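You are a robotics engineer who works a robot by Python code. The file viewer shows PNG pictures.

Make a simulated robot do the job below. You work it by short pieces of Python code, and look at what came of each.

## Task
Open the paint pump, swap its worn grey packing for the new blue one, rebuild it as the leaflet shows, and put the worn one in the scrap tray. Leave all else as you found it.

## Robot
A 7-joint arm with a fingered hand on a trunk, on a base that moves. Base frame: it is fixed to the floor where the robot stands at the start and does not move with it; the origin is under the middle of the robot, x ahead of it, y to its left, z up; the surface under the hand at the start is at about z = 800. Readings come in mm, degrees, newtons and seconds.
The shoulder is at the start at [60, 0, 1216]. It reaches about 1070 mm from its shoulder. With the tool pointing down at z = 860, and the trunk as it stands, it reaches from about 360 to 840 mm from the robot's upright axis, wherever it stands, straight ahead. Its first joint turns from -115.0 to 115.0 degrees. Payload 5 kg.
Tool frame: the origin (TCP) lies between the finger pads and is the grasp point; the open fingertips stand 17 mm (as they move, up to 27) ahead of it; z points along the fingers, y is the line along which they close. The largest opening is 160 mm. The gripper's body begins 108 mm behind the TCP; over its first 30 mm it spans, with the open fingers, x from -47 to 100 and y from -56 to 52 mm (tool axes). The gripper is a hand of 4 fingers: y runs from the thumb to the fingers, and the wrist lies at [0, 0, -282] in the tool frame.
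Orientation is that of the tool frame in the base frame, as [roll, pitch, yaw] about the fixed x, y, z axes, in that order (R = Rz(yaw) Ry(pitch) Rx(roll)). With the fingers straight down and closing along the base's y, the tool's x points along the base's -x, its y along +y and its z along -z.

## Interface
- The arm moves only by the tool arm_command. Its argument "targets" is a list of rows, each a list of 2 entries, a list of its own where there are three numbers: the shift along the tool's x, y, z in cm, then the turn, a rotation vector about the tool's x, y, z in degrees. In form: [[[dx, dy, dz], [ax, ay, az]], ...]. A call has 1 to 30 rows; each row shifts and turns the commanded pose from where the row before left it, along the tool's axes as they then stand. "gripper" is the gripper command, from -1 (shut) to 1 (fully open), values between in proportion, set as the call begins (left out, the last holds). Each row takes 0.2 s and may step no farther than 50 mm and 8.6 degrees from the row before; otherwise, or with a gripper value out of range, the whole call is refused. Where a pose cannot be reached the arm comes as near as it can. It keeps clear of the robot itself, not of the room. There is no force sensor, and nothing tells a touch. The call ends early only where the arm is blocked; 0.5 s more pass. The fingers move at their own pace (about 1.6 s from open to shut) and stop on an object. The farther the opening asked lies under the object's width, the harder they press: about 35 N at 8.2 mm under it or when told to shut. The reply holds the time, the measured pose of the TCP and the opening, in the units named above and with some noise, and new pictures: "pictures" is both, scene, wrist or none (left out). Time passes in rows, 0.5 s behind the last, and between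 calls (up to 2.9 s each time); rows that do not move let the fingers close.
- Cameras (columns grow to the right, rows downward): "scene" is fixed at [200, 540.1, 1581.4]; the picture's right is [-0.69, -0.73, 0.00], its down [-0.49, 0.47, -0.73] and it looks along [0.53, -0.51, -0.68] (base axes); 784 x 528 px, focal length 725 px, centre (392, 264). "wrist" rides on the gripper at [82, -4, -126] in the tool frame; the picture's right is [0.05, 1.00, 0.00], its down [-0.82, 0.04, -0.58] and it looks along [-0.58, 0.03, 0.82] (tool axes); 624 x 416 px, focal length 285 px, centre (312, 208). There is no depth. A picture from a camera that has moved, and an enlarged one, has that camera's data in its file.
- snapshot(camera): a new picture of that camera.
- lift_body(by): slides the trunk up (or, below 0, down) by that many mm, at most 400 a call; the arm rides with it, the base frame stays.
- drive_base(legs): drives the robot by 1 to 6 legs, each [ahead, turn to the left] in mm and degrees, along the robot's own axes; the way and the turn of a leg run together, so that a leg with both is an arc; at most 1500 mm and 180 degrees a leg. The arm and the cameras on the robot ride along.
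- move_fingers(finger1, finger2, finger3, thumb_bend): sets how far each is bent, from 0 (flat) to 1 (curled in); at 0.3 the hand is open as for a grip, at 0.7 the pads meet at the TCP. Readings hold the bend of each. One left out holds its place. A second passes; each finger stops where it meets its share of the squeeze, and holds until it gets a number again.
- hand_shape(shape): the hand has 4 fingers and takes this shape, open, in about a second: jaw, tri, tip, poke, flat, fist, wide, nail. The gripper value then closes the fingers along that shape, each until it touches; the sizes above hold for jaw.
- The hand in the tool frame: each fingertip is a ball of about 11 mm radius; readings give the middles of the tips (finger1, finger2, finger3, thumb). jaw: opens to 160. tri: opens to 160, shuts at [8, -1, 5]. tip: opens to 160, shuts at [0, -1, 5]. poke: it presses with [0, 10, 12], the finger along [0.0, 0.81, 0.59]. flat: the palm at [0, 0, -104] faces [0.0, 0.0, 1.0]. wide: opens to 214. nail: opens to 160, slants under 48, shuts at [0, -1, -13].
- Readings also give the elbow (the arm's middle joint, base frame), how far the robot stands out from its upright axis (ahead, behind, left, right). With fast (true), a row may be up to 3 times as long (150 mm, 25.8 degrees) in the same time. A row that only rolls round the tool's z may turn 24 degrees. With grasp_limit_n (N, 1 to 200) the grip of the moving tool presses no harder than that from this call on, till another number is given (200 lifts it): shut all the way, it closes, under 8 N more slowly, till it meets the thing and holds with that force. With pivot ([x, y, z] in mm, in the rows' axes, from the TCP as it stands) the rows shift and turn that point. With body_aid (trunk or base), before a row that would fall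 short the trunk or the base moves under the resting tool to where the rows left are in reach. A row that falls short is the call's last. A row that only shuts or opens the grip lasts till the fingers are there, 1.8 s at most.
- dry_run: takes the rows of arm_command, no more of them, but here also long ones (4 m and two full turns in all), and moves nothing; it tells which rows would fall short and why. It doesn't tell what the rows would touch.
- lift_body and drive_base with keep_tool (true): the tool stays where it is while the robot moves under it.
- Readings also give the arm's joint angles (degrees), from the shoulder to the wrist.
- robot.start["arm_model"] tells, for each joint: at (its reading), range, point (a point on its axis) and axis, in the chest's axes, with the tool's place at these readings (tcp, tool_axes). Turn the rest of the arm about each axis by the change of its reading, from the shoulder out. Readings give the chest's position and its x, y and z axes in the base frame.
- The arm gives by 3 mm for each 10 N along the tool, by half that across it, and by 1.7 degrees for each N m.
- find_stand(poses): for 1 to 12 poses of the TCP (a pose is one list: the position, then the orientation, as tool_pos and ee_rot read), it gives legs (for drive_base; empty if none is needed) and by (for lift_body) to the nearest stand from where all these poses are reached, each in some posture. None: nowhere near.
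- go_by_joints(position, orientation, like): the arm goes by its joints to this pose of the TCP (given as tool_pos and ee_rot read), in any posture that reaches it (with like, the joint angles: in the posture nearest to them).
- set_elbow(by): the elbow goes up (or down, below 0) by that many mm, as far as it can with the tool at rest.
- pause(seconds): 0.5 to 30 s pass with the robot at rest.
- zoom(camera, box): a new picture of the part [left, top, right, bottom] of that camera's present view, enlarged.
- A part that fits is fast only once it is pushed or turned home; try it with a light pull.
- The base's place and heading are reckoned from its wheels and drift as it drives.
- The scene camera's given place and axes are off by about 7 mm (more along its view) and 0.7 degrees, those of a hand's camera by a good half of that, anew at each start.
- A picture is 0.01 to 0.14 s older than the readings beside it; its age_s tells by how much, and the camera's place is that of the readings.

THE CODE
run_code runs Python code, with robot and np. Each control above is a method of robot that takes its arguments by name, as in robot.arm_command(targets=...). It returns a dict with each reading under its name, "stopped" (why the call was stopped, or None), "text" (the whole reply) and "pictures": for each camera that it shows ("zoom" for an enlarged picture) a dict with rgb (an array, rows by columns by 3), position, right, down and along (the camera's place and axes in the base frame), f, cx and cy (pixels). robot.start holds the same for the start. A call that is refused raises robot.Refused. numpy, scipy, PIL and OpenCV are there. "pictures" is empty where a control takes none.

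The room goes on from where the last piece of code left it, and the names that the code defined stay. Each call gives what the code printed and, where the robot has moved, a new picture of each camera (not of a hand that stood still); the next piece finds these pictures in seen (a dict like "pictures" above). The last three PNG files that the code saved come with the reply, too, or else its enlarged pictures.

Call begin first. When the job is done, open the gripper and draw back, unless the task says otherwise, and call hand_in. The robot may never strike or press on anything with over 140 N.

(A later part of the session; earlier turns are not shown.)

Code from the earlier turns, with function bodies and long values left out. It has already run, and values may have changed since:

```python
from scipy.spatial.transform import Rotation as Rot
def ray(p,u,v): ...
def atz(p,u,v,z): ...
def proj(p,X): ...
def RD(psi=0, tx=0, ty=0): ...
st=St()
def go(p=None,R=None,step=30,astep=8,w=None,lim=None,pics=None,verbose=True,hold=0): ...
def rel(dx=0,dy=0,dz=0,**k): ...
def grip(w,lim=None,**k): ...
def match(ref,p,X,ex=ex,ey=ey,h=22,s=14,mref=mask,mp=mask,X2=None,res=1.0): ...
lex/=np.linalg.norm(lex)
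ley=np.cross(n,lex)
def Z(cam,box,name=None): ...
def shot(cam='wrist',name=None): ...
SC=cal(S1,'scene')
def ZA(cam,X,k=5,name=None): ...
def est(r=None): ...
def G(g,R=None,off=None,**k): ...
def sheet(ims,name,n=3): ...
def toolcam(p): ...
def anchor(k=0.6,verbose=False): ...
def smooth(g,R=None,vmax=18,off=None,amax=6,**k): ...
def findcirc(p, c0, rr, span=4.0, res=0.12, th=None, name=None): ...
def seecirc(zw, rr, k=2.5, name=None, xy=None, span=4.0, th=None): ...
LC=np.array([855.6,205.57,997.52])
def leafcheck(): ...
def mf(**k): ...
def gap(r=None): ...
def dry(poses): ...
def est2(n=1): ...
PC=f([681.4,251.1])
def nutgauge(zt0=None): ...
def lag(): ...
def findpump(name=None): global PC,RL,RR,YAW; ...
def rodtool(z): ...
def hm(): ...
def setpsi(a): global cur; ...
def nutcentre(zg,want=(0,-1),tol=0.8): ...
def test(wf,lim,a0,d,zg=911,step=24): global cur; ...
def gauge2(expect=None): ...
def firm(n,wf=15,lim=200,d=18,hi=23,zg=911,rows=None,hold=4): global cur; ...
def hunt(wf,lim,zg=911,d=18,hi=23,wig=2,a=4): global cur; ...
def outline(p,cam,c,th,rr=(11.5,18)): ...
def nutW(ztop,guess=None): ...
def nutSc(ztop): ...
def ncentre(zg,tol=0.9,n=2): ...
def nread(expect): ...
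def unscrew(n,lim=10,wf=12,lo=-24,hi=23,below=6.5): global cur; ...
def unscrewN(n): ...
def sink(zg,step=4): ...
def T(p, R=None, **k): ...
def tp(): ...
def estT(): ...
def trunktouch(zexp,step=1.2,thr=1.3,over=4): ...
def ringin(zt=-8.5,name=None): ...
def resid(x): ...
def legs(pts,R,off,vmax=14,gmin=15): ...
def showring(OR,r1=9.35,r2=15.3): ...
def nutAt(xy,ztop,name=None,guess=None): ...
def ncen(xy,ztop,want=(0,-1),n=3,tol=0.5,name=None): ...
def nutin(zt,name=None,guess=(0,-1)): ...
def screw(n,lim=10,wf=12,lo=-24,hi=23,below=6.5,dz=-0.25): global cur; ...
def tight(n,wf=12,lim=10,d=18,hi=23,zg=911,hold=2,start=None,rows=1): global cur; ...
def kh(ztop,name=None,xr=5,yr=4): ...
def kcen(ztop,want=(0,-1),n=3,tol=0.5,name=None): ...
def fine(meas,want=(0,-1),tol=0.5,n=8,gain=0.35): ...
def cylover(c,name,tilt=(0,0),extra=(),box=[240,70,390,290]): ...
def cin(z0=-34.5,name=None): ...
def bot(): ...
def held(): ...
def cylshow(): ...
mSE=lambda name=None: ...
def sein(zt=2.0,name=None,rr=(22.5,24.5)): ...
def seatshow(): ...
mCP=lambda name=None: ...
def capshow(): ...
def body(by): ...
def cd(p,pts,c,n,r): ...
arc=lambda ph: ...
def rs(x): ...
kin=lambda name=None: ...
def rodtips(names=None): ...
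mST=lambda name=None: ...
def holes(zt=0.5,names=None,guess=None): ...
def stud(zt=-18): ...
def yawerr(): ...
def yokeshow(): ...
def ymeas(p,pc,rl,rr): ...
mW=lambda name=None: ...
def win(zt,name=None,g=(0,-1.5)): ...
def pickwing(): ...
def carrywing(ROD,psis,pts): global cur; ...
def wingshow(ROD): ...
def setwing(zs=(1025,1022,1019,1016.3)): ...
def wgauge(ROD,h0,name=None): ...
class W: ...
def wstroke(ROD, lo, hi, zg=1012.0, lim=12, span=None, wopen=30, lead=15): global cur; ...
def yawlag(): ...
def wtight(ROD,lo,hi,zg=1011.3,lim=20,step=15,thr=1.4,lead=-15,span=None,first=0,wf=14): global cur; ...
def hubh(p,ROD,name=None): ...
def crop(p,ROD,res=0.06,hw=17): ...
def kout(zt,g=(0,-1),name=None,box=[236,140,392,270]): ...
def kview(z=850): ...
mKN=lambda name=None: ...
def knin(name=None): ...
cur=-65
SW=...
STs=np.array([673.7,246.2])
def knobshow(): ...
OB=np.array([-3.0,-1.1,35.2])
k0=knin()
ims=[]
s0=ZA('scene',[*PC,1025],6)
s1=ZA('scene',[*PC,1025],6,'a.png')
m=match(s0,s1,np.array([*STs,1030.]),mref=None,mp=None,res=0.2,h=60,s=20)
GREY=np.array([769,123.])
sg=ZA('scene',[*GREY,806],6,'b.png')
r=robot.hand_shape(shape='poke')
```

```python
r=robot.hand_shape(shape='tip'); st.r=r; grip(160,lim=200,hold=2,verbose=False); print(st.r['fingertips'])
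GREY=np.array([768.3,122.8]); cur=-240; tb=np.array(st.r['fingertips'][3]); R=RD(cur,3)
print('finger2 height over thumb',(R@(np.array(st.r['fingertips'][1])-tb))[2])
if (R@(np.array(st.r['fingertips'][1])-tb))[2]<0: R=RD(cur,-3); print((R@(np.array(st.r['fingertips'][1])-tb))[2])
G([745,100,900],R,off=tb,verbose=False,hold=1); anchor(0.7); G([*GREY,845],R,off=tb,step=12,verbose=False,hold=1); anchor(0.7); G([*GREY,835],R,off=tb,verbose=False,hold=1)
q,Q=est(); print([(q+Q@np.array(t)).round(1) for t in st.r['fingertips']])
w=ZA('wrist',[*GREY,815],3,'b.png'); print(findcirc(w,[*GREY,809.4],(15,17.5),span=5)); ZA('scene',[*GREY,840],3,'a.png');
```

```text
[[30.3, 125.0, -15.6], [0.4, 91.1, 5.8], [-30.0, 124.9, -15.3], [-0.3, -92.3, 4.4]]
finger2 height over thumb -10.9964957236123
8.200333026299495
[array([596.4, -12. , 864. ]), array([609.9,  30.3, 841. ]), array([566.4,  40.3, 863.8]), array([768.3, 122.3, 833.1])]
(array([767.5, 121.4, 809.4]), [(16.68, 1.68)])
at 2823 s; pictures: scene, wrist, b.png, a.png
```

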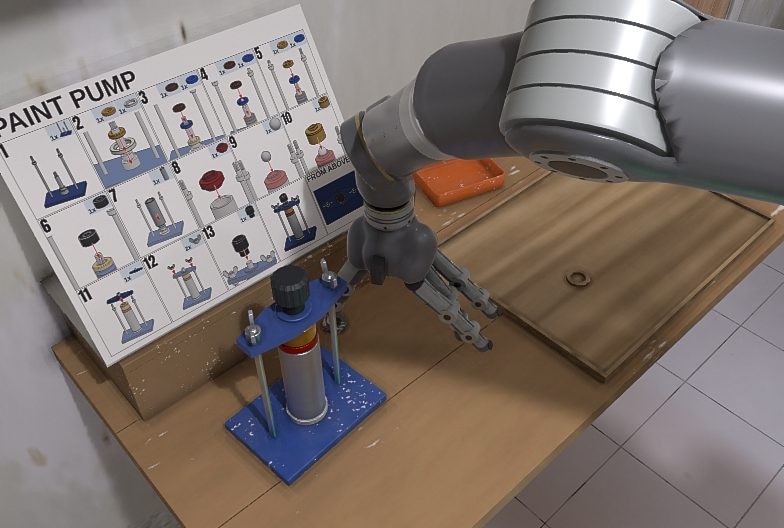

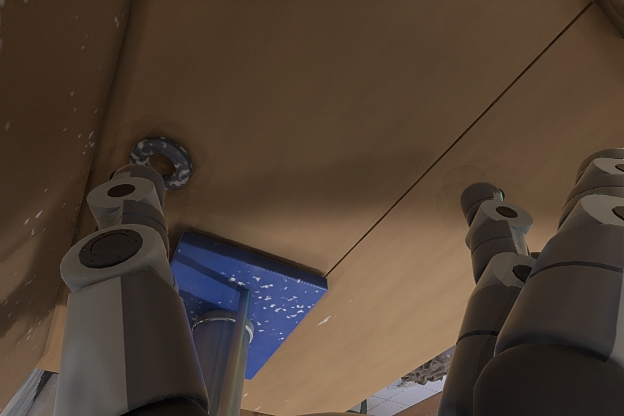

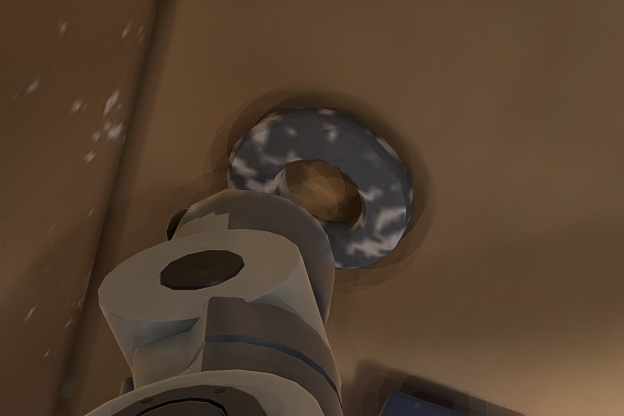

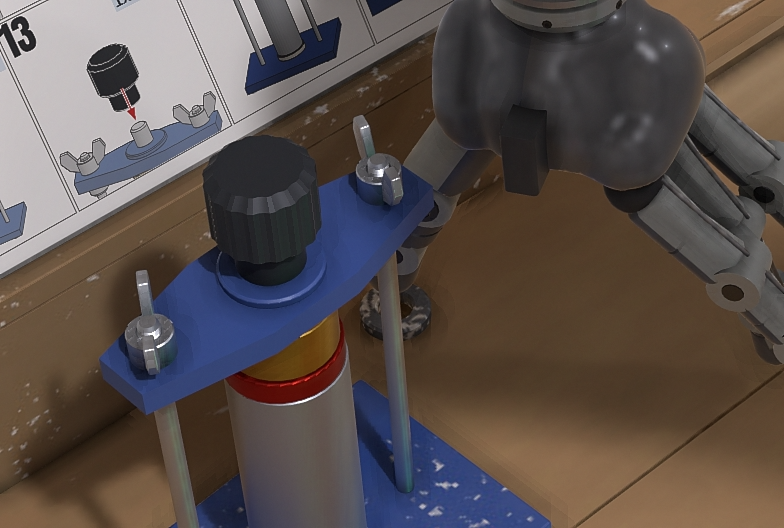

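```python
def tbw(): q,Q=est(); return q+Q@tb
G([767.7,121.9,824],R,off=tb,step=6,verbose=False,hold=1); anchor(0.6); print(tbw())
for i in range(6):
    body(-min(3,max(1.5,tbw()[2]-816.5))); l=lag()[0]; print(tbw(),l)
    if l[2]>1.3 or tbw()[2]<816: break
a=ZA('wrist',[*GREY,810],3)['rgb']
z=(st.p+st.R@tb)[2]; smooth([735,90,z],R,off=tb,vmax=8,verbose=False); print(tbw(),lag()); b=ZA('wrist',[735,90,810],3)['rgb']
smooth([690,50,z],R,off=tb,vmax=8,verbose=False); print(tbw(),lag()); c_=ZA('wrist',[690,50,810],3)['rgb']
body(30); sheet([a,b,c_],'b.png',2); sg=ZA('scene',[690,50,806],5,'a.png')
```

```text
[767.65 121.81 822.54]
[767.97 122.37 819.67] [ 0.7  0.2 -0.2]
[768.06 122.27 816.7 ] [1.4 0.8 0.1]
[768.43 122.73 816.14] [ 1.1  1.4 -0.3]
[768.99 123.14 816.71] [2.1 1.6 1.6]
[736.44  90.16 816.06] (array([2.1, 0.2, 1. ]), np.float64(-0.0))
[692.52  51.12 816.65] (array([2.4, 1.9, 1.3]), np.float64(-0.0))
at 2834 s; pictures: scene, wrist, b.png, a.png
```

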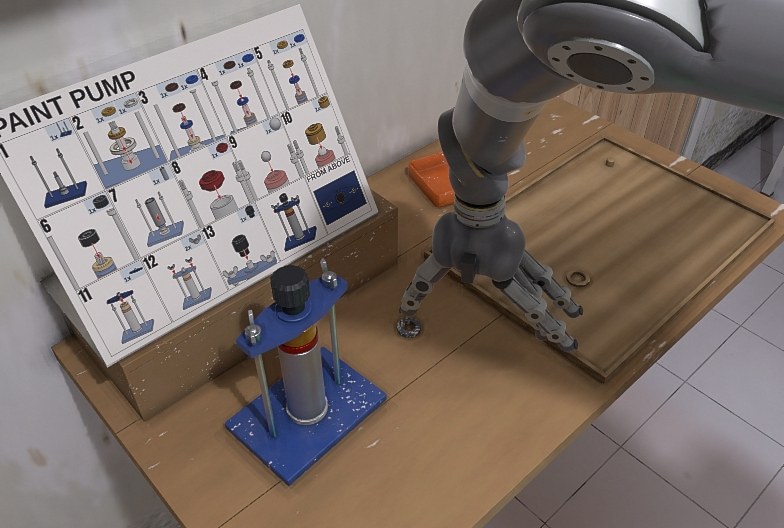

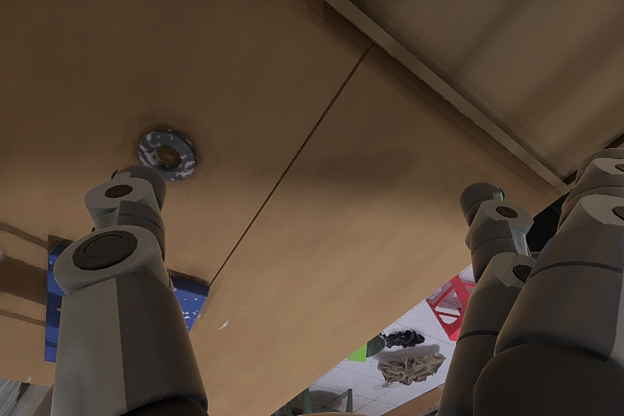

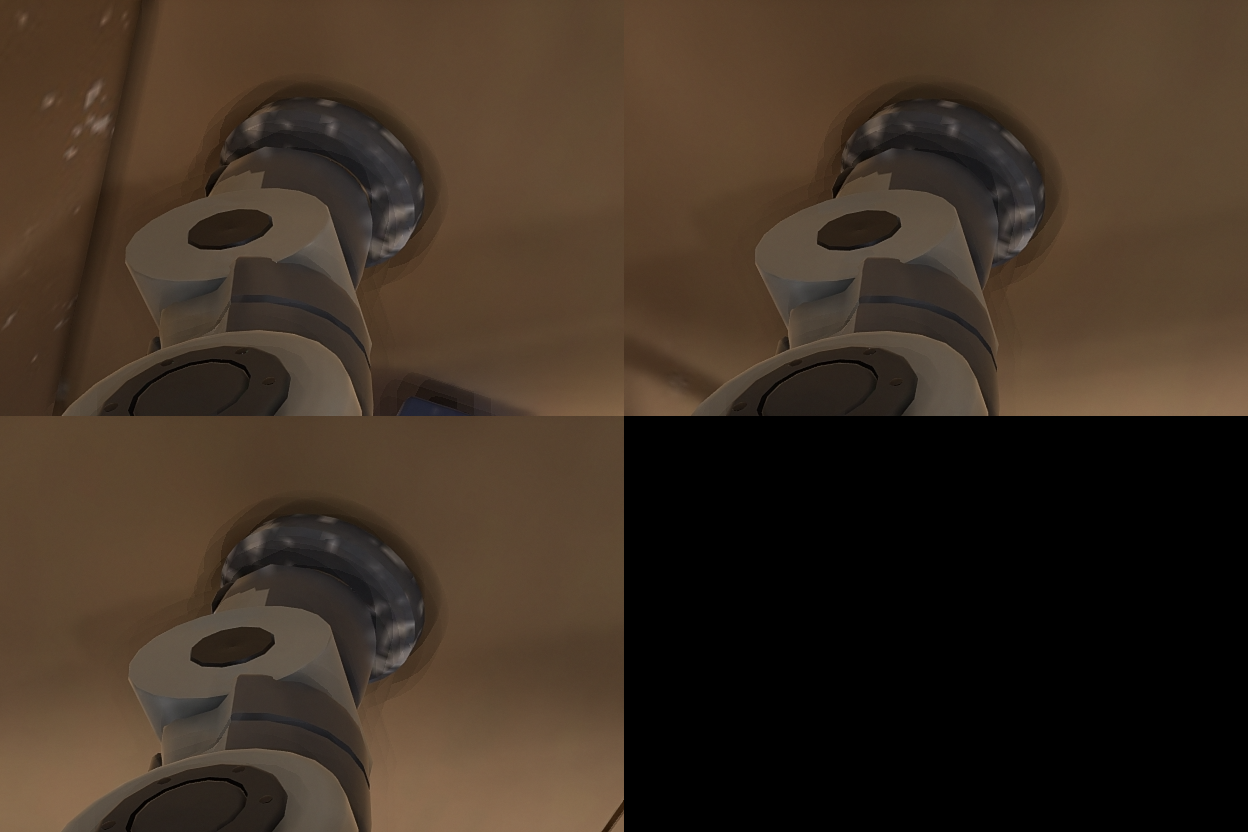

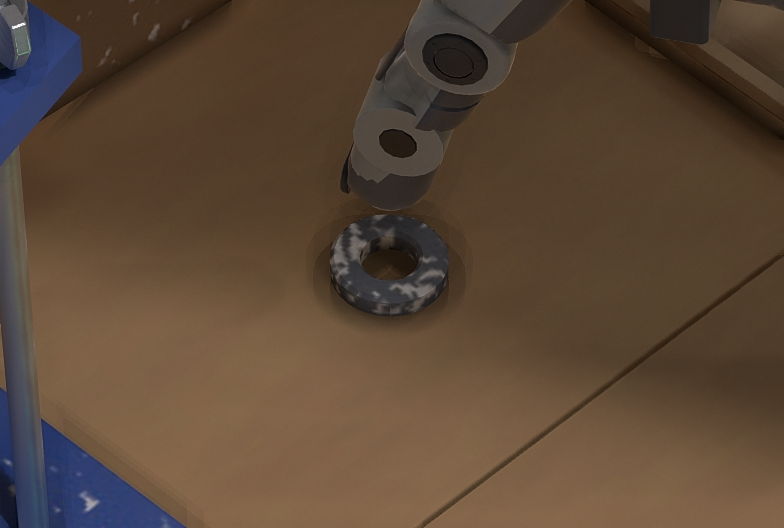

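```python
GREY=findcirc(sg,[692,51,809.4],(15,17.5),span=5)[0][:2]; print(GREY)
body(40); r=robot.hand_shape(shape='nail'); st.r=r; grip(44,verbose=False)
cur=-262; T([690,30,900],RD(cur),verbose=False,hold=1); anchor(0.7)
s=ZA('scene',[885,-250,815],5,'a.png')
T([760,-230,930],RD(cur),verbose=False,hold=1); anchor(0.7); w=shot('wrist','b.png'); print(st.r['joint angles'],st.r['trunk travel left (down, up)'])
```

```text
[690.18  50.92]
trunk short by 31.0
[1.1, 88.4, -51.1, 43.1, 36.4, 77.8, 113.2] [-978.0, 12.0]
at 2843 s; pictures: scene, wrist, a.png, b.png
```

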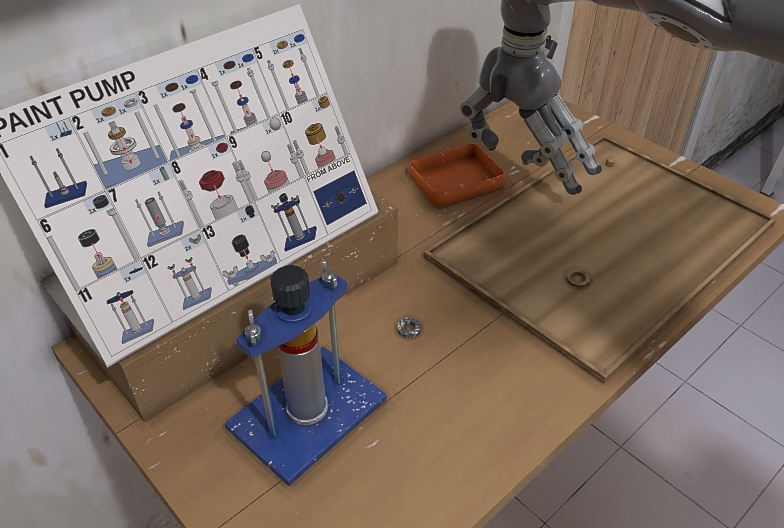

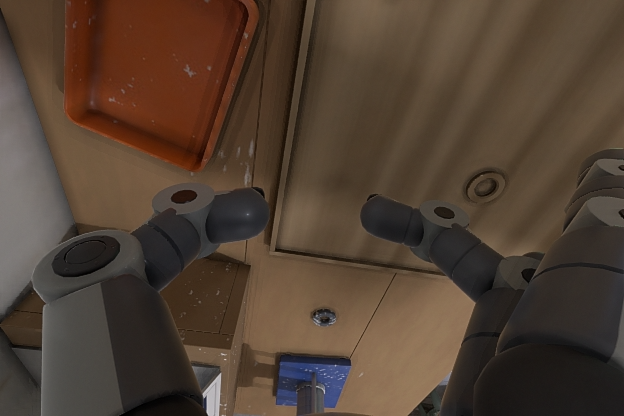

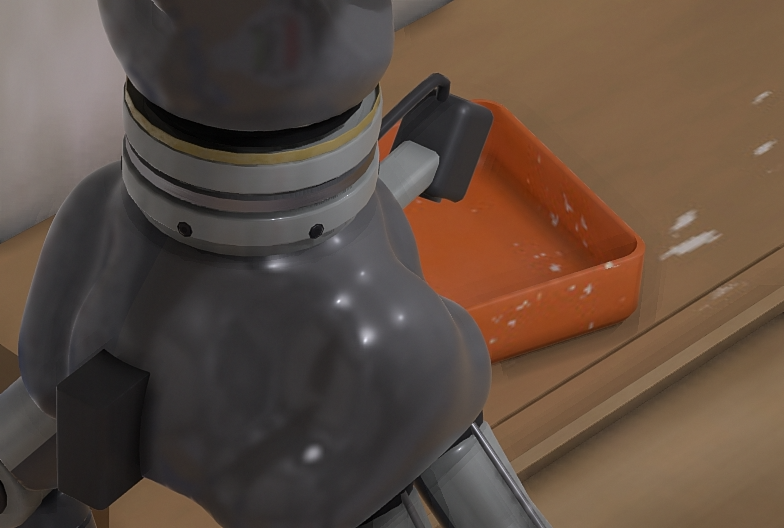

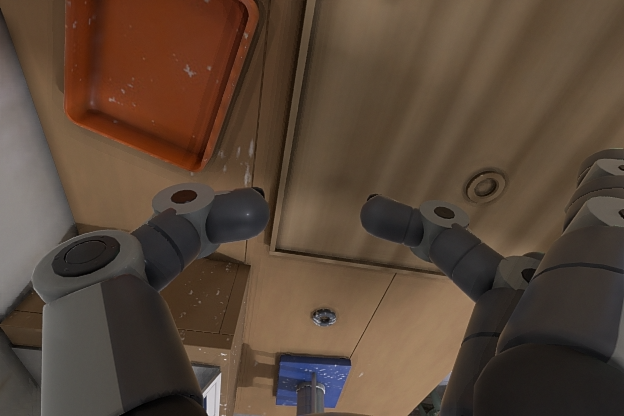

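```python
Sn=shot('scene')
def tri2(p1,u1,p2,u2):
    o1,d1=ray(p1,*u1); o2,d2=ray(p2,*u2); t=np.linalg.lstsq(np.c_[d1,-d2],o2-o1,rcond=None)[0]; a=o1+t[0]*d1; b=o2+t[1]*d2; return ((a+b)/2).round(1),np.linalg.norm(a-b).round(1)
for a,b in (((201,170),(437,198)),((65,113),(408,165)),((258,5),(505,177))): print(tri2(w,a,Sn,b))
C4=np.array([atz(Sn,*u,829) for u in ((437,198),(408,165),(476,142),(505,177))]); print(C4.round(0),C4.mean(0))
TC=C4.mean(0)[:2]
for psi,tx,ty in ((-262,0,0),(-180,0,0),(-180,0,20),(-180,0,-20)):
    R=RD(psi,tx,ty); print(psi,tx,ty,R[:,2].round(2)); r=robot.find_stand(poses=[[*(np.array([*TC,815])),*Rot.from_matrix(R).as_euler('xyz',degrees=True)]]); print(r['text'])
```

```text
(array([ 855.1, -174.4,  824.5]), np.float64(0.6))
(array([ 958.9, -206.2,  824.1]), np.float64(3.5))
(array([ 815.8, -304.9,  822.5]), np.float64(1.4))
[[ 851. -170.  829.]
 [ 952. -200.  829.]
 [ 918. -341.  829.]
 [ 811. -297.  829.]] [ 882.78 -252.28  829.  ]
-262 0 0 [ 0.  0. -1.]
legs: [[0.0, -14.0], [309.2, 0.0], [0.0, 14.0]]
by: 0.0
-180 0 0 [ 0.  0. -1.]
legs: [[0.0, -14.0], [309.2, 0.0], [0.0, 14.0]]
by: 0.0
-180 0 20 [ 0.34  0.   -0.94]
legs: [[0.0, -18.4], [237.2, 0.0], [0.0, 18.4]]
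by: 0.0
-180 0 -20 [-0.34 -0.   -0.94]
legs: [[0.0, -21.8], [403.9, 0.0], [0.0, 21.8]]
by: 0.0
at 2843 s; pictures: scene, wrist
```

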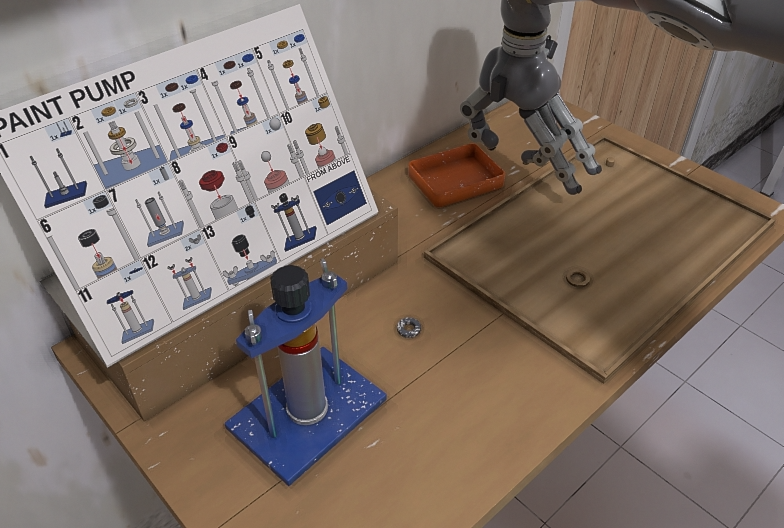

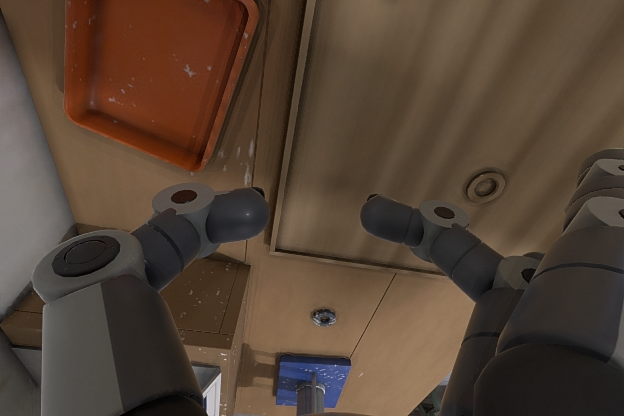

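```python
T([680,30,1020],RD(cur),verbose=False); body(-175); T([*GREY,845],RD(cur),verbose=False,hold=1); anchor(0.6)
mG=lambda name=None: seecirc(809.4,(15.2,17.4),3,xy=GREY,name=name)[0]
fine(mG,gain=0.6,n=4,want=(0,-1.4)); print(mG('b.png'),st.r['trunk travel left (down, up)'],st.r['joint angles'])
TP=np.array([868,-251.]); RT=RD(-197,0,22); print(RT[:,2])
dry([([740,-150,880],RD(-197)),([*TP,870],RT),([*TP,815],RT)]);
```

```text
[ 2.9 -5.8 39.2] [ 1.5 -1.4 38.8] [ 1.  -2.2 38.4] [-0.8 -2.3 39. ] 
[-0.78 -2.27 39.03] [-803.0, 187.0] [-37.6, 69.1, -54.3, 83.4, 41.7, 70.5, 121.4]
[ 0.36 -0.11 -0.93]
every row is in reach
fingertips at the last pose, as now bent (base frame): [[851.0, -376.0, 846.0], [853.0, -279.0, 832.0], [798.0, -358.0, 824.0], [871.0, -215.0, 834.0]]
at 2850 s; pictures: scene, wrist, b.png
```

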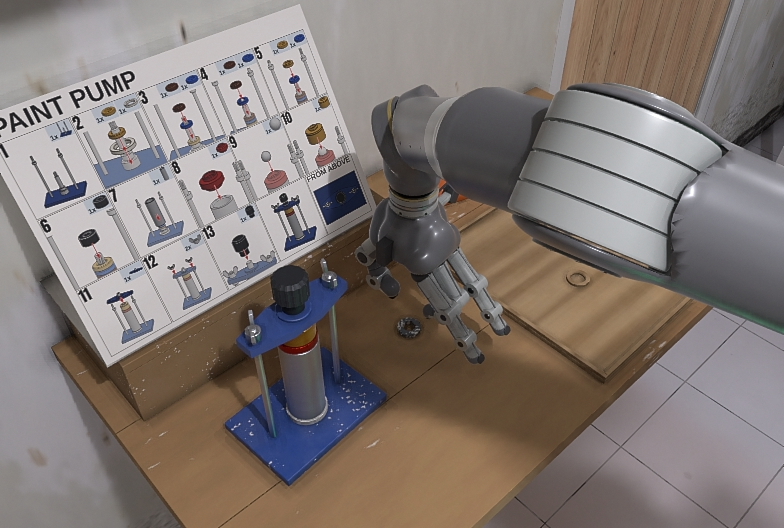

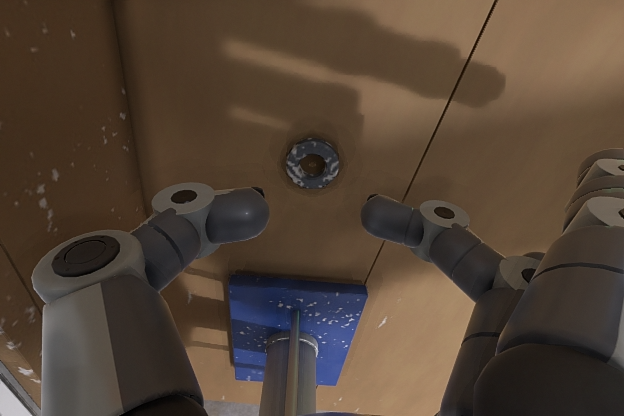

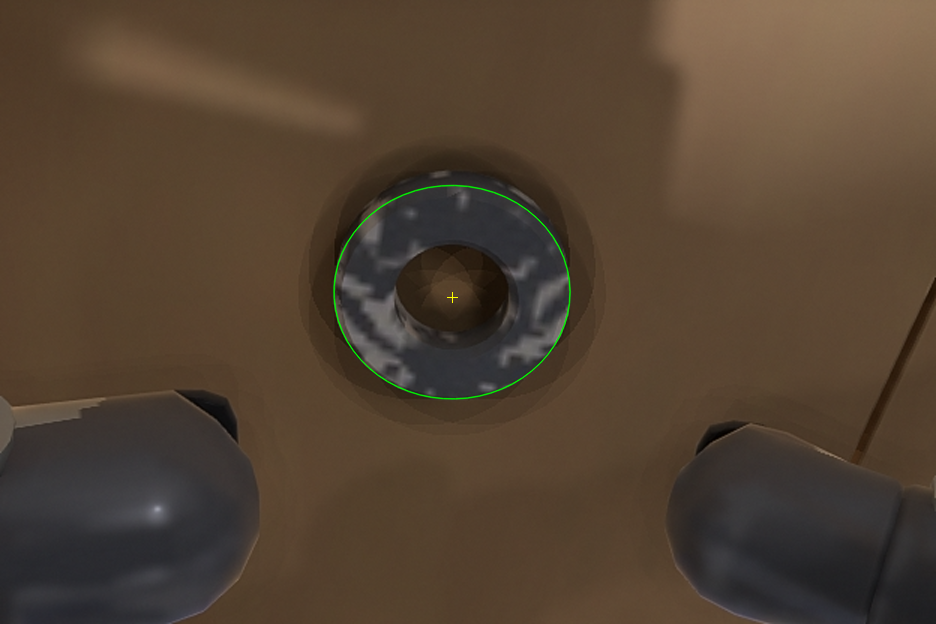

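```python
mG=lambda name=None: seecirc(808.4,(16,17.4),3,xy=GREY,name=name)[0]
body(-(estT()[2]-804)); anchor(0.4); fine(mG,gain=0.45,want=(0,-1.4),tol=0.5)
for i in range(4):
    z=estT()[2]
    if z<799.5: break
    body(-min(2.5,max(1.5,z-798.8))); l=lag()[0]; print(estT(),l)
    if l[2]>1.6: break
print(mG())
def gin(name=None):
    w=Z('wrist',[255,160,371,244]); c,pk=findcirc(toolcam(w),[0,-1.5,-8.5],(16,17.4),span=4,name=name); return c.round(2),pk
grip(0,lim=5,hold=3,verbose=False); print(gap(),gin())
for d in (8,8,14):
    rel(dz=d,verbose=False); print(gap(),st.r['fingertips'],gin('b.png'))
ZA('scene',[*GREY,830],6,'a.png');
```

```text
[-0.5 -2.1 -5.1] [-0.6 -2.  -5.2] [-0.8 -1.  -5. ] [-0.3 -0.9 -4.5] [-1.  -1.5 -4. ] [ 0.  -2.  -4.4] [ 0.9 -1.  -5.5] [ 0.2 -1.1 -5.5] 
[692.21  49.93 802.42] [ 0.7 -1.3  2.3]
[-1.07 -0.91 -5.98]
24.0 (array([ 1.58, -4.36, -8.5 ]), [(16.48, 1.71)])
24.0 [[30.1, 103.0, 1.4], [-1.7, 18.7, -10.6], [-30.1, 103.0, 1.0], [0.6, -28.3, -14.7]] (array([ 1.58, -4.36, -8.5 ]), [(16.48, 1.57)])
24.0 [[30.1, 99.9, 2.0], [-1.7, 18.7, -10.6], [-29.8, 100.1, 2.0], [0.6, -28.3, -14.7]] (array([ 1.58, -4.3 , -8.5 ]), [(16.48, 1.46)])
24.0 [[29.7, 100.3, 2.3], [-1.7, 18.7, -10.6], [-29.8, 100.1, 2.0], [0.6, -28.3, -14.7]] (array([ 1.64, -4.36, -8.5 ]), [(16.48, 1.47)])
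at 2860 s; pictures: scene, wrist, b.png, a.png
```

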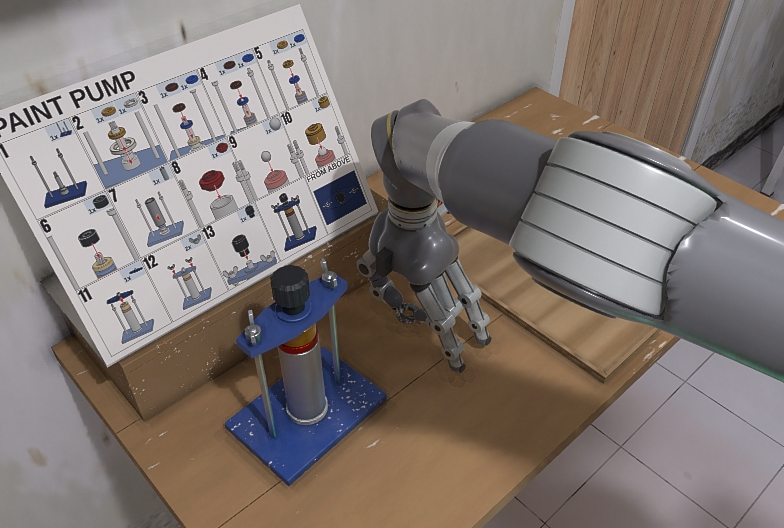

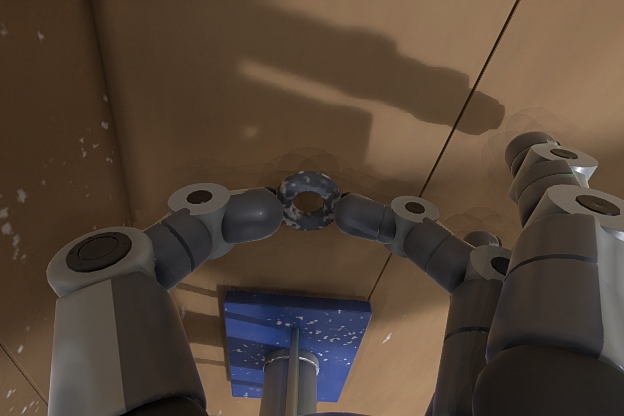

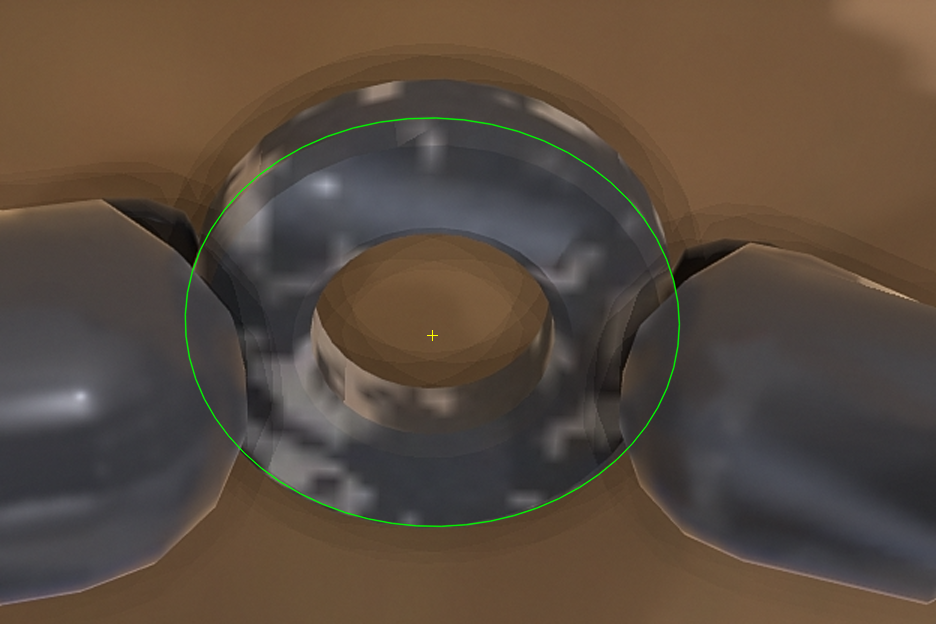

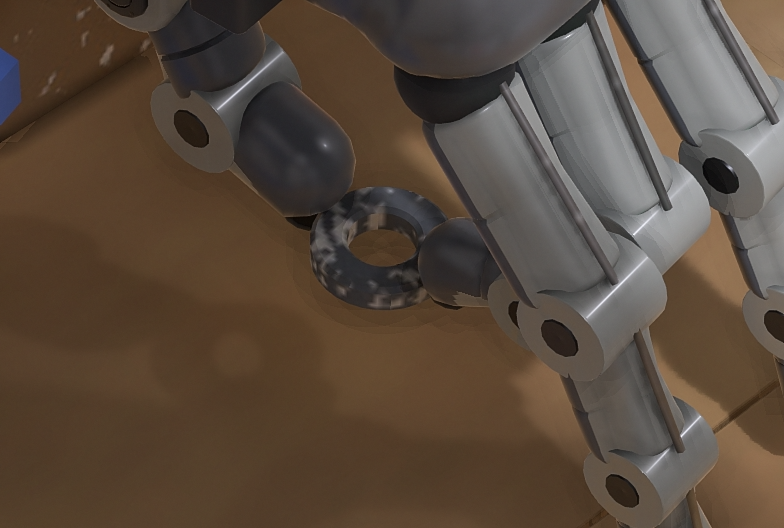

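```python
import inspect
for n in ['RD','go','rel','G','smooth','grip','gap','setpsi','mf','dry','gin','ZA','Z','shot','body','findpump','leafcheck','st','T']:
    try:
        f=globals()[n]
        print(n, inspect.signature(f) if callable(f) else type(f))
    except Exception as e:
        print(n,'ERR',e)
print(cur)
r=robot.pause(seconds=0.5)
print(r['text'])
```

```text
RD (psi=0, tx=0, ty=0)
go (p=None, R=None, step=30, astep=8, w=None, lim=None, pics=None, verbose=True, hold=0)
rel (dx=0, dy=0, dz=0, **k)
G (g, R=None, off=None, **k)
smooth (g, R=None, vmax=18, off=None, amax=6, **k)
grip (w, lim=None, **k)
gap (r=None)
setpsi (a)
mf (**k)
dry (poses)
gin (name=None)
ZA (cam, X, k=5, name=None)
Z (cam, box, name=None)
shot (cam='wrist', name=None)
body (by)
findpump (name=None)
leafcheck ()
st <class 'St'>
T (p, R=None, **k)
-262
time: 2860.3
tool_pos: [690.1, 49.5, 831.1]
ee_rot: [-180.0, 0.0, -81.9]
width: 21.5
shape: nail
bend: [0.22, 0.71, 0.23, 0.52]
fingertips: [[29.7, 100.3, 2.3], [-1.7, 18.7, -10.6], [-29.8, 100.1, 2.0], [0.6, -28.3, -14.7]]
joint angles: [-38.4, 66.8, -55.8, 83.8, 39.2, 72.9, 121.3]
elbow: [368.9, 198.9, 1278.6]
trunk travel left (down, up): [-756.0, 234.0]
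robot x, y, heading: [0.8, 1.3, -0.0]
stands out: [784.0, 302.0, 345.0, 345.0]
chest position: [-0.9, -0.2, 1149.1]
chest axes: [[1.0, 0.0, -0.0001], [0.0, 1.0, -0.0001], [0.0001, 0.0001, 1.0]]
at 2860 s; pictures: scene, wrist
```

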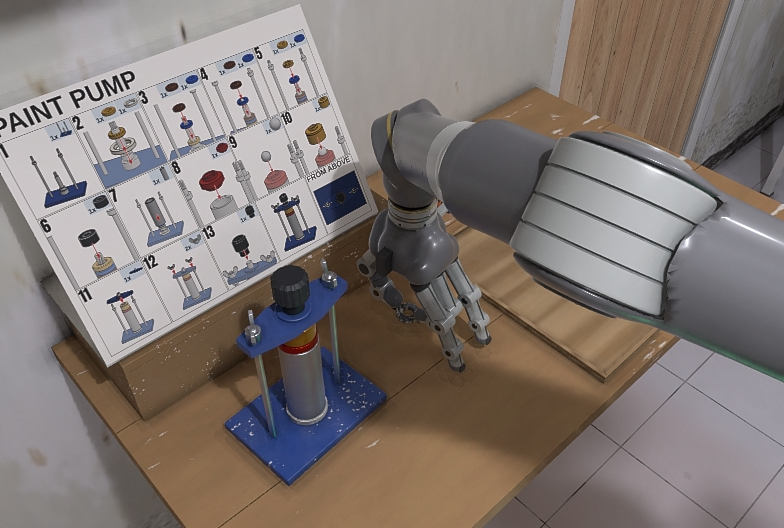

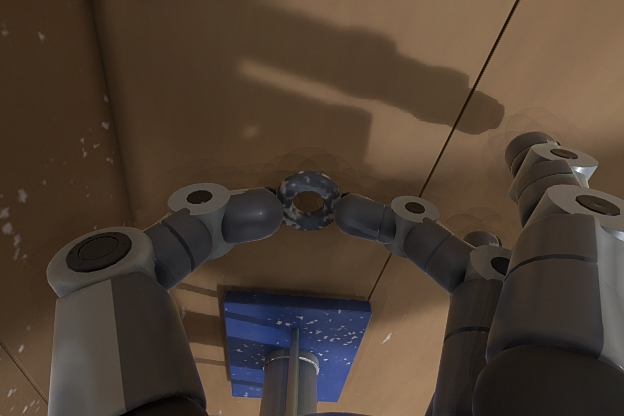

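```python
z3=np.zeros(3)
r=smooth([692,20,860],RD(-262),off=z3,vmax=12); print(gap())
r=smooth([720,-140,865],RD(-197),off=z3,vmax=14,amax=5); print(gap())
cur=-197
print(r['text'])
```

```text
t2862 pos [692.6, 20.7, 859.8] err [ 0.6  0.7 -0.2] rerr [ 0.  -0.   0.1] w 21.5 tips [-1.7, 18.7, -10.6] [0.6, -28.3, -14.7] 
24.0
t2866 pos [719.2, -138.5, 864.6] err [-0.8  1.5 -0.4] rerr [ 0.19 -0.06 -0.1 ] w 20.5 tips [-1.7, 18.7, -10.6] [0.0, -28.5, -12.8] 
24.2
time: 2866.1
tool_pos: [719.2, -138.5, 864.6]
ee_rot: [-179.8, 0.0, -17.1]
width: 20.5
shape: nail
bend: [0.23, 0.71, 0.23, 0.52]
fingertips: [[30.2, 100.1, 1.9], [-1.7, 18.7, -10.6], [-29.8, 100.1, 2.0], [0.0, -28.5, -12.8]]
joint angles: [-10.7, 60.4, -40.0, 73.0, 20.5, 71.2, 53.0]
elbow: [407.2, 40.1, 1312.1]
joints allow a turn about the tool's z of: [160.0, -260.0]
trunk travel left (down, up): [-756.0, 234.0]
robot x, y, heading: [0.8, 1.3, -0.0]
stands out: [826.0, 302.0, 345.0, 345.0]
chest position: [-0.9, -0.3, 1149.1]
chest axes: [[1.0, 0.0, -0.0001], [0.0, 1.0, 0.0], [0.0001, 0.0, 1.0]]
at 2866 s; pictures: scene, wrist
```

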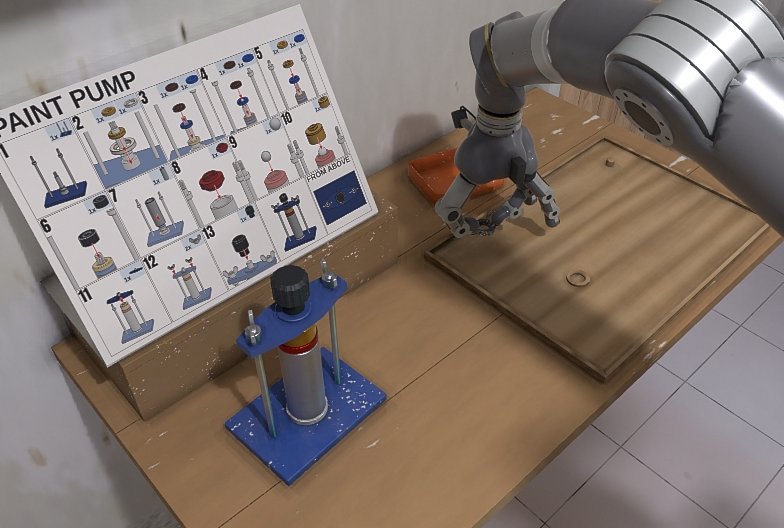

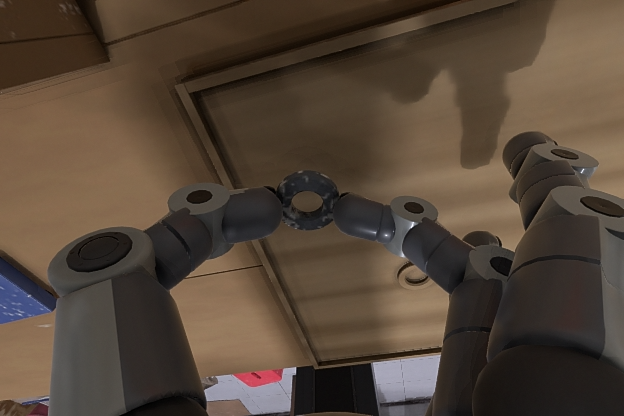

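```python
r=smooth([TP[0],TP[1],868],RT,off=z3,vmax=14,amax=4); print(gap())
print(r['text'])
```

```text
t2871 pos [868.3, -248.9, 867.9] err [ 0.3  2.1 -0.1] rerr [0.18 0.26 0.04] w 20.4 tips [-1.7, 18.7, -10.6] [0.0, -28.5, -12.8] 
24.2
time: 2871.0
tool_pos: [868.3, -248.9, 867.9]
ee_rot: [-179.9, -21.7, -17.0]
width: 20.4
shape: nail
bend: [0.23, 0.71, 0.23, 0.52]
fingertips: [[30.2, 100.1, 1.9], [-1.7, 18.7, -10.6], [-29.8, 100.1, 2.0], [0.0, -28.5, -12.8]]
joint angles: [2.2, 71.3, -37.8, 49.6, 31.3, 56.1, 55.6]
elbow: [434.7, -38.8, 1243.2]
joints allow a turn about the tool's z of: [130.0, -260.0]
trunk travel left (down, up): [-756.0, 234.0]
robot x, y, heading: [0.8, 1.3, -0.0]
stands out: [915.0, 302.0, 345.0, 370.0]
chest position: [-0.9, -0.4, 1149.1]
chest axes: [[1.0, 0.0, -0.0001], [0.0, 1.0, 0.0], [0.0001, 0.0, 1.0]]
at 2871 s; pictures: scene, wrist
```

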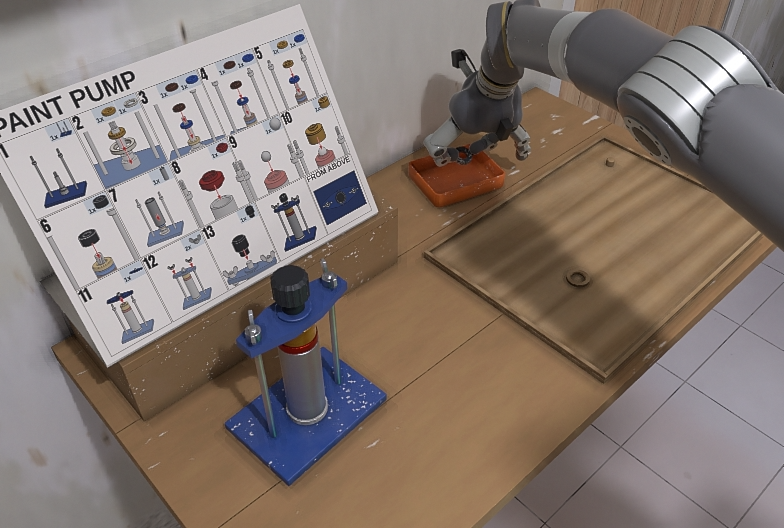

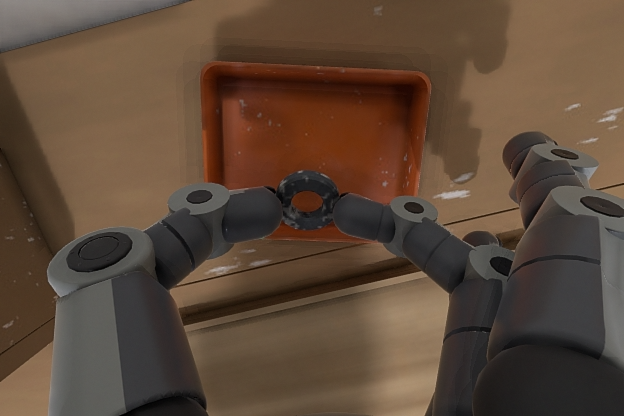

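```python
c=seen['wrist']
for uv in [(202,62),(432,71),(412,243),(207,238)]:
    try: print(uv, np.round(atz(c,uv[0],uv[1],824),1))
    except TypeError: print(uv, np.round(atz(c,uv,824),1))
for i in range(2):
    r=mf(finger1=0.02,finger3=0.02); print(r['bend'],r['fingertips'],gap(r))
```

```text
(202, 62) [ 955.9 -203.6  824. ]
(432, 71) [ 917.1 -339.   824. ]
(412, 243) [ 808.8 -308.6  824. ]
(207, 238) [ 848.4 -169.8  824. ]
[0.15, 0.71, 0.15, 0.53] [[30.4, 109.3, -3.2], [-1.7, 18.7, -10.6], [-30.8, 109.4, -3.5], [0.0, -28.5, -12.8]] 24.2
[0.09, 0.71, 0.08, 0.53] [[29.8, 117.8, -9.0], [-1.7, 18.7, -10.6], [-29.5, 118.3, -10.7], [0.0, -28.5, -12.8]] 24.2
at 2873 s; pictures: scene, wrist
```

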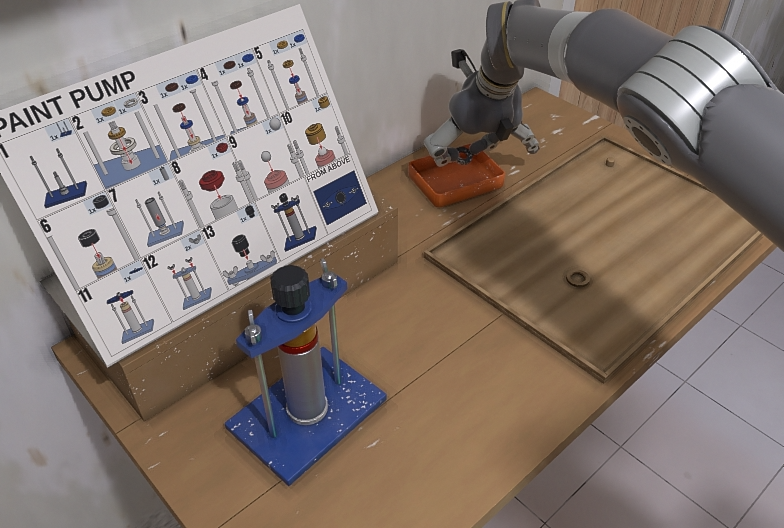

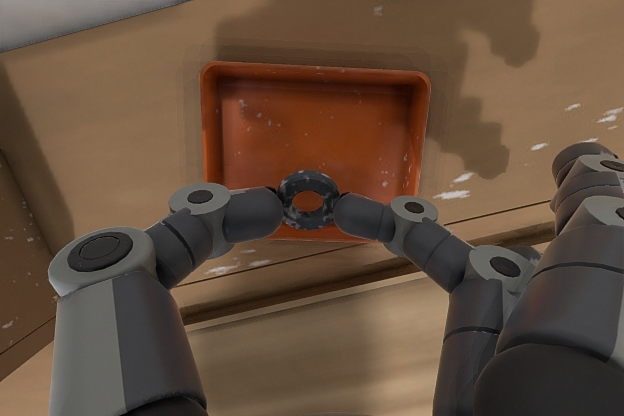

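```python
r=mf(finger1=0.02,finger3=0.02); print(r['bend'],r['fingertips'],gap(r))
r=smooth([880,-258,830],RT,off=z3,vmax=10); print(gap())
Z('scene',[380,100,560,220],'tray_a.png')
```

```text
[0.06, 0.71, 0.05, 0.53] [[30.0, 121.4, -11.2], [-1.7, 18.7, -10.6], [-29.7, 118.6, -9.3], [0.0, -28.5, -12.8]] 24.2
t2876 pos [879.8, -256.7, 830.3] err [-0.2  1.3  0.3] rerr [ 0.09 -0.34  0.18] w 137.5 tips [-1.7, 18.7, -10.6] [0.0, -28.5, -12.8] 
24.2
at 2876 s; pictures: scene, wrist, tray_a.png
```

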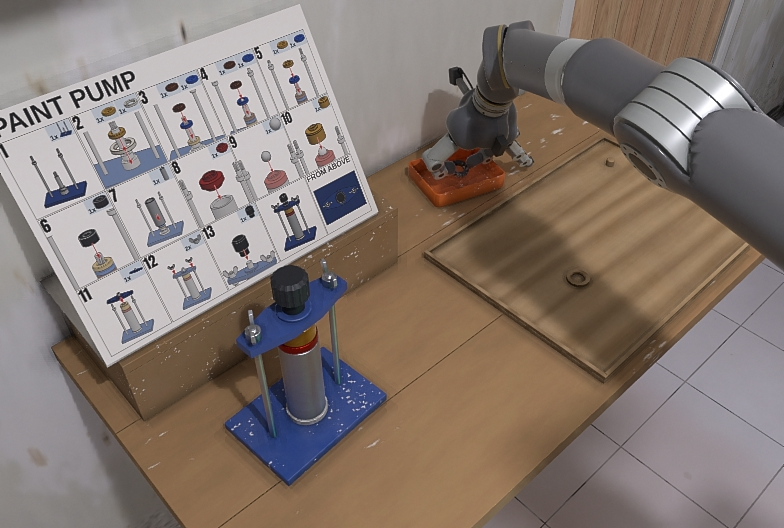

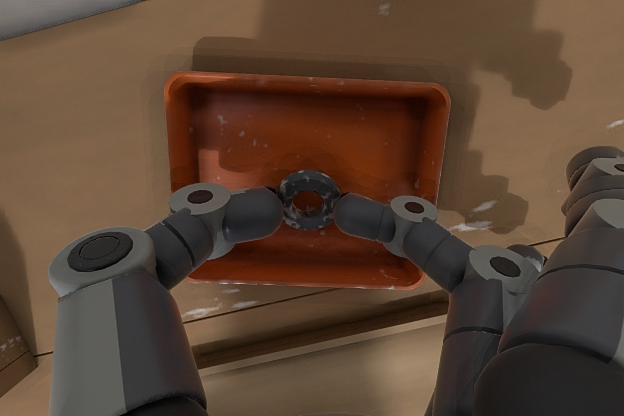

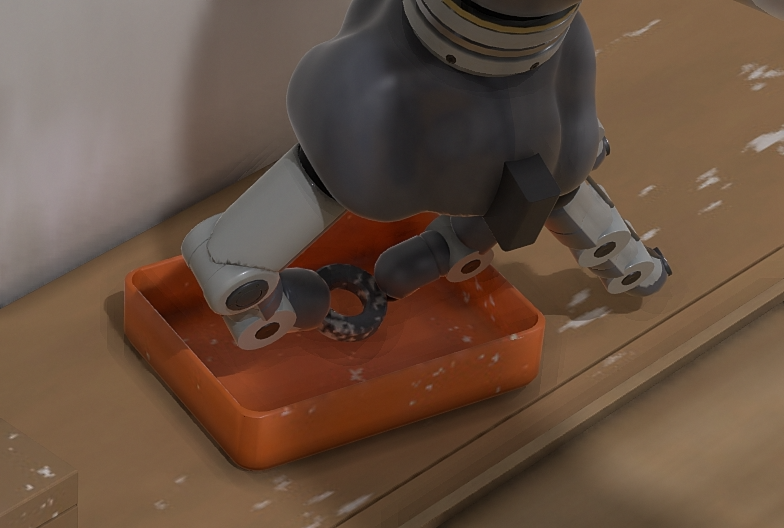

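```python
r=smooth([880,-258,818],RT,off=z3,vmax=6); print(gap(), r['fingertips'])
r=mf(finger2=0.66,thumb_bend=0.48); print(r['bend'],r['fingertips'],gap(r))
Z('scene',[380,100,560,220],'tray_b.png')
```

```text
t2877 pos [881.0, -258.5, 818.9] err [ 1.  -0.5  0.9] rerr [ 0.09 -0.34  0.18] w 137.5 tips [-1.7, 18.7, -10.6] [0.0, -28.5, -12.8] 
24.2 [[30.4, 120.8, -12.5], [-1.7, 18.7, -10.6], [-30.4, 118.6, -9.9], [0.0, -28.5, -12.8]]
[0.05, 0.72, 0.03, 0.48] [[29.7, 120.8, -11.4], [0.0, 15.5, -9.4], [-29.5, 122.8, -13.8], [0.6, -39.7, -7.0]] 32.2
at 2878 s; pictures: scene, wrist, tray_b.png
```

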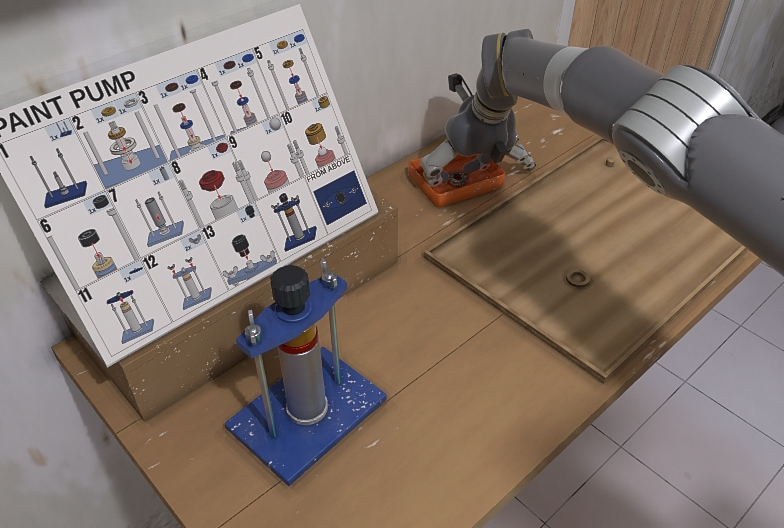

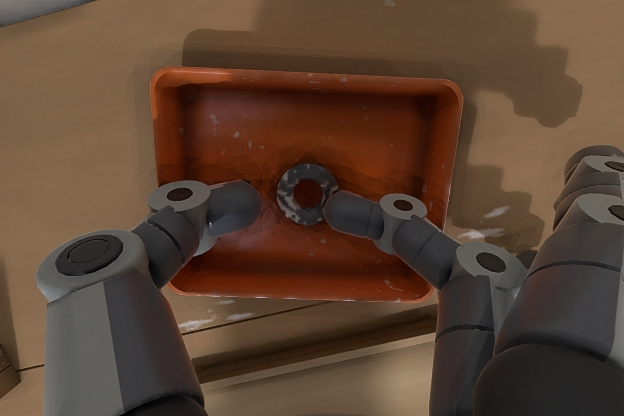

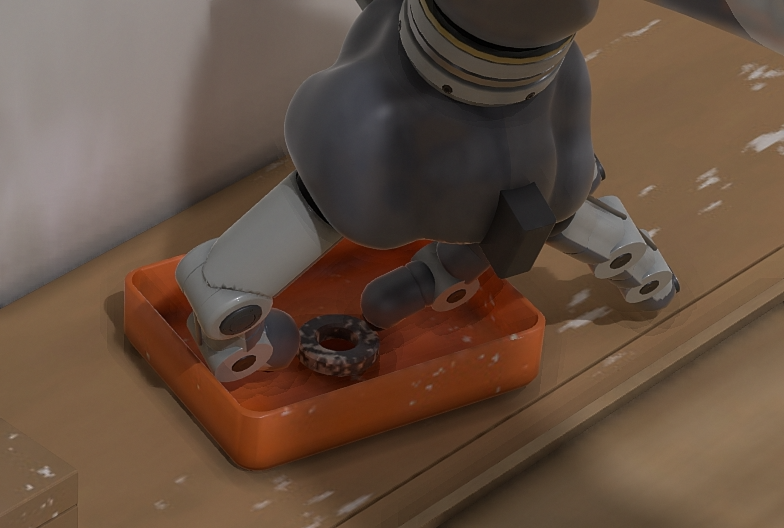

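```python
r=smooth([876,-257,870],RT,off=z3,vmax=12)
r=smooth([840,-250,930],RT,off=z3,vmax=18)
Z('scene',[380,100,560,220],'tray_c.png')
```

```text
t2880 pos [876.6, -258.8, 871.5] err [ 0.6 -1.8  1.5] rerr [ 0.09 -0.34  0.18] w 153.0 tips [-0.5, 6.3, -7.3] [-0.2, -39.9, -5.7] 
t2882 pos [839.4, -250.8, 930.0] err [-0.6 -0.8  0. ] rerr [ 0.18 -0.37  0.21] w 153.9 tips [0.4, 6.8, -3.8] [-0.1, -41.2, -4.9]
at 2882 s; pictures: scene, wrist, tray_c.png
```

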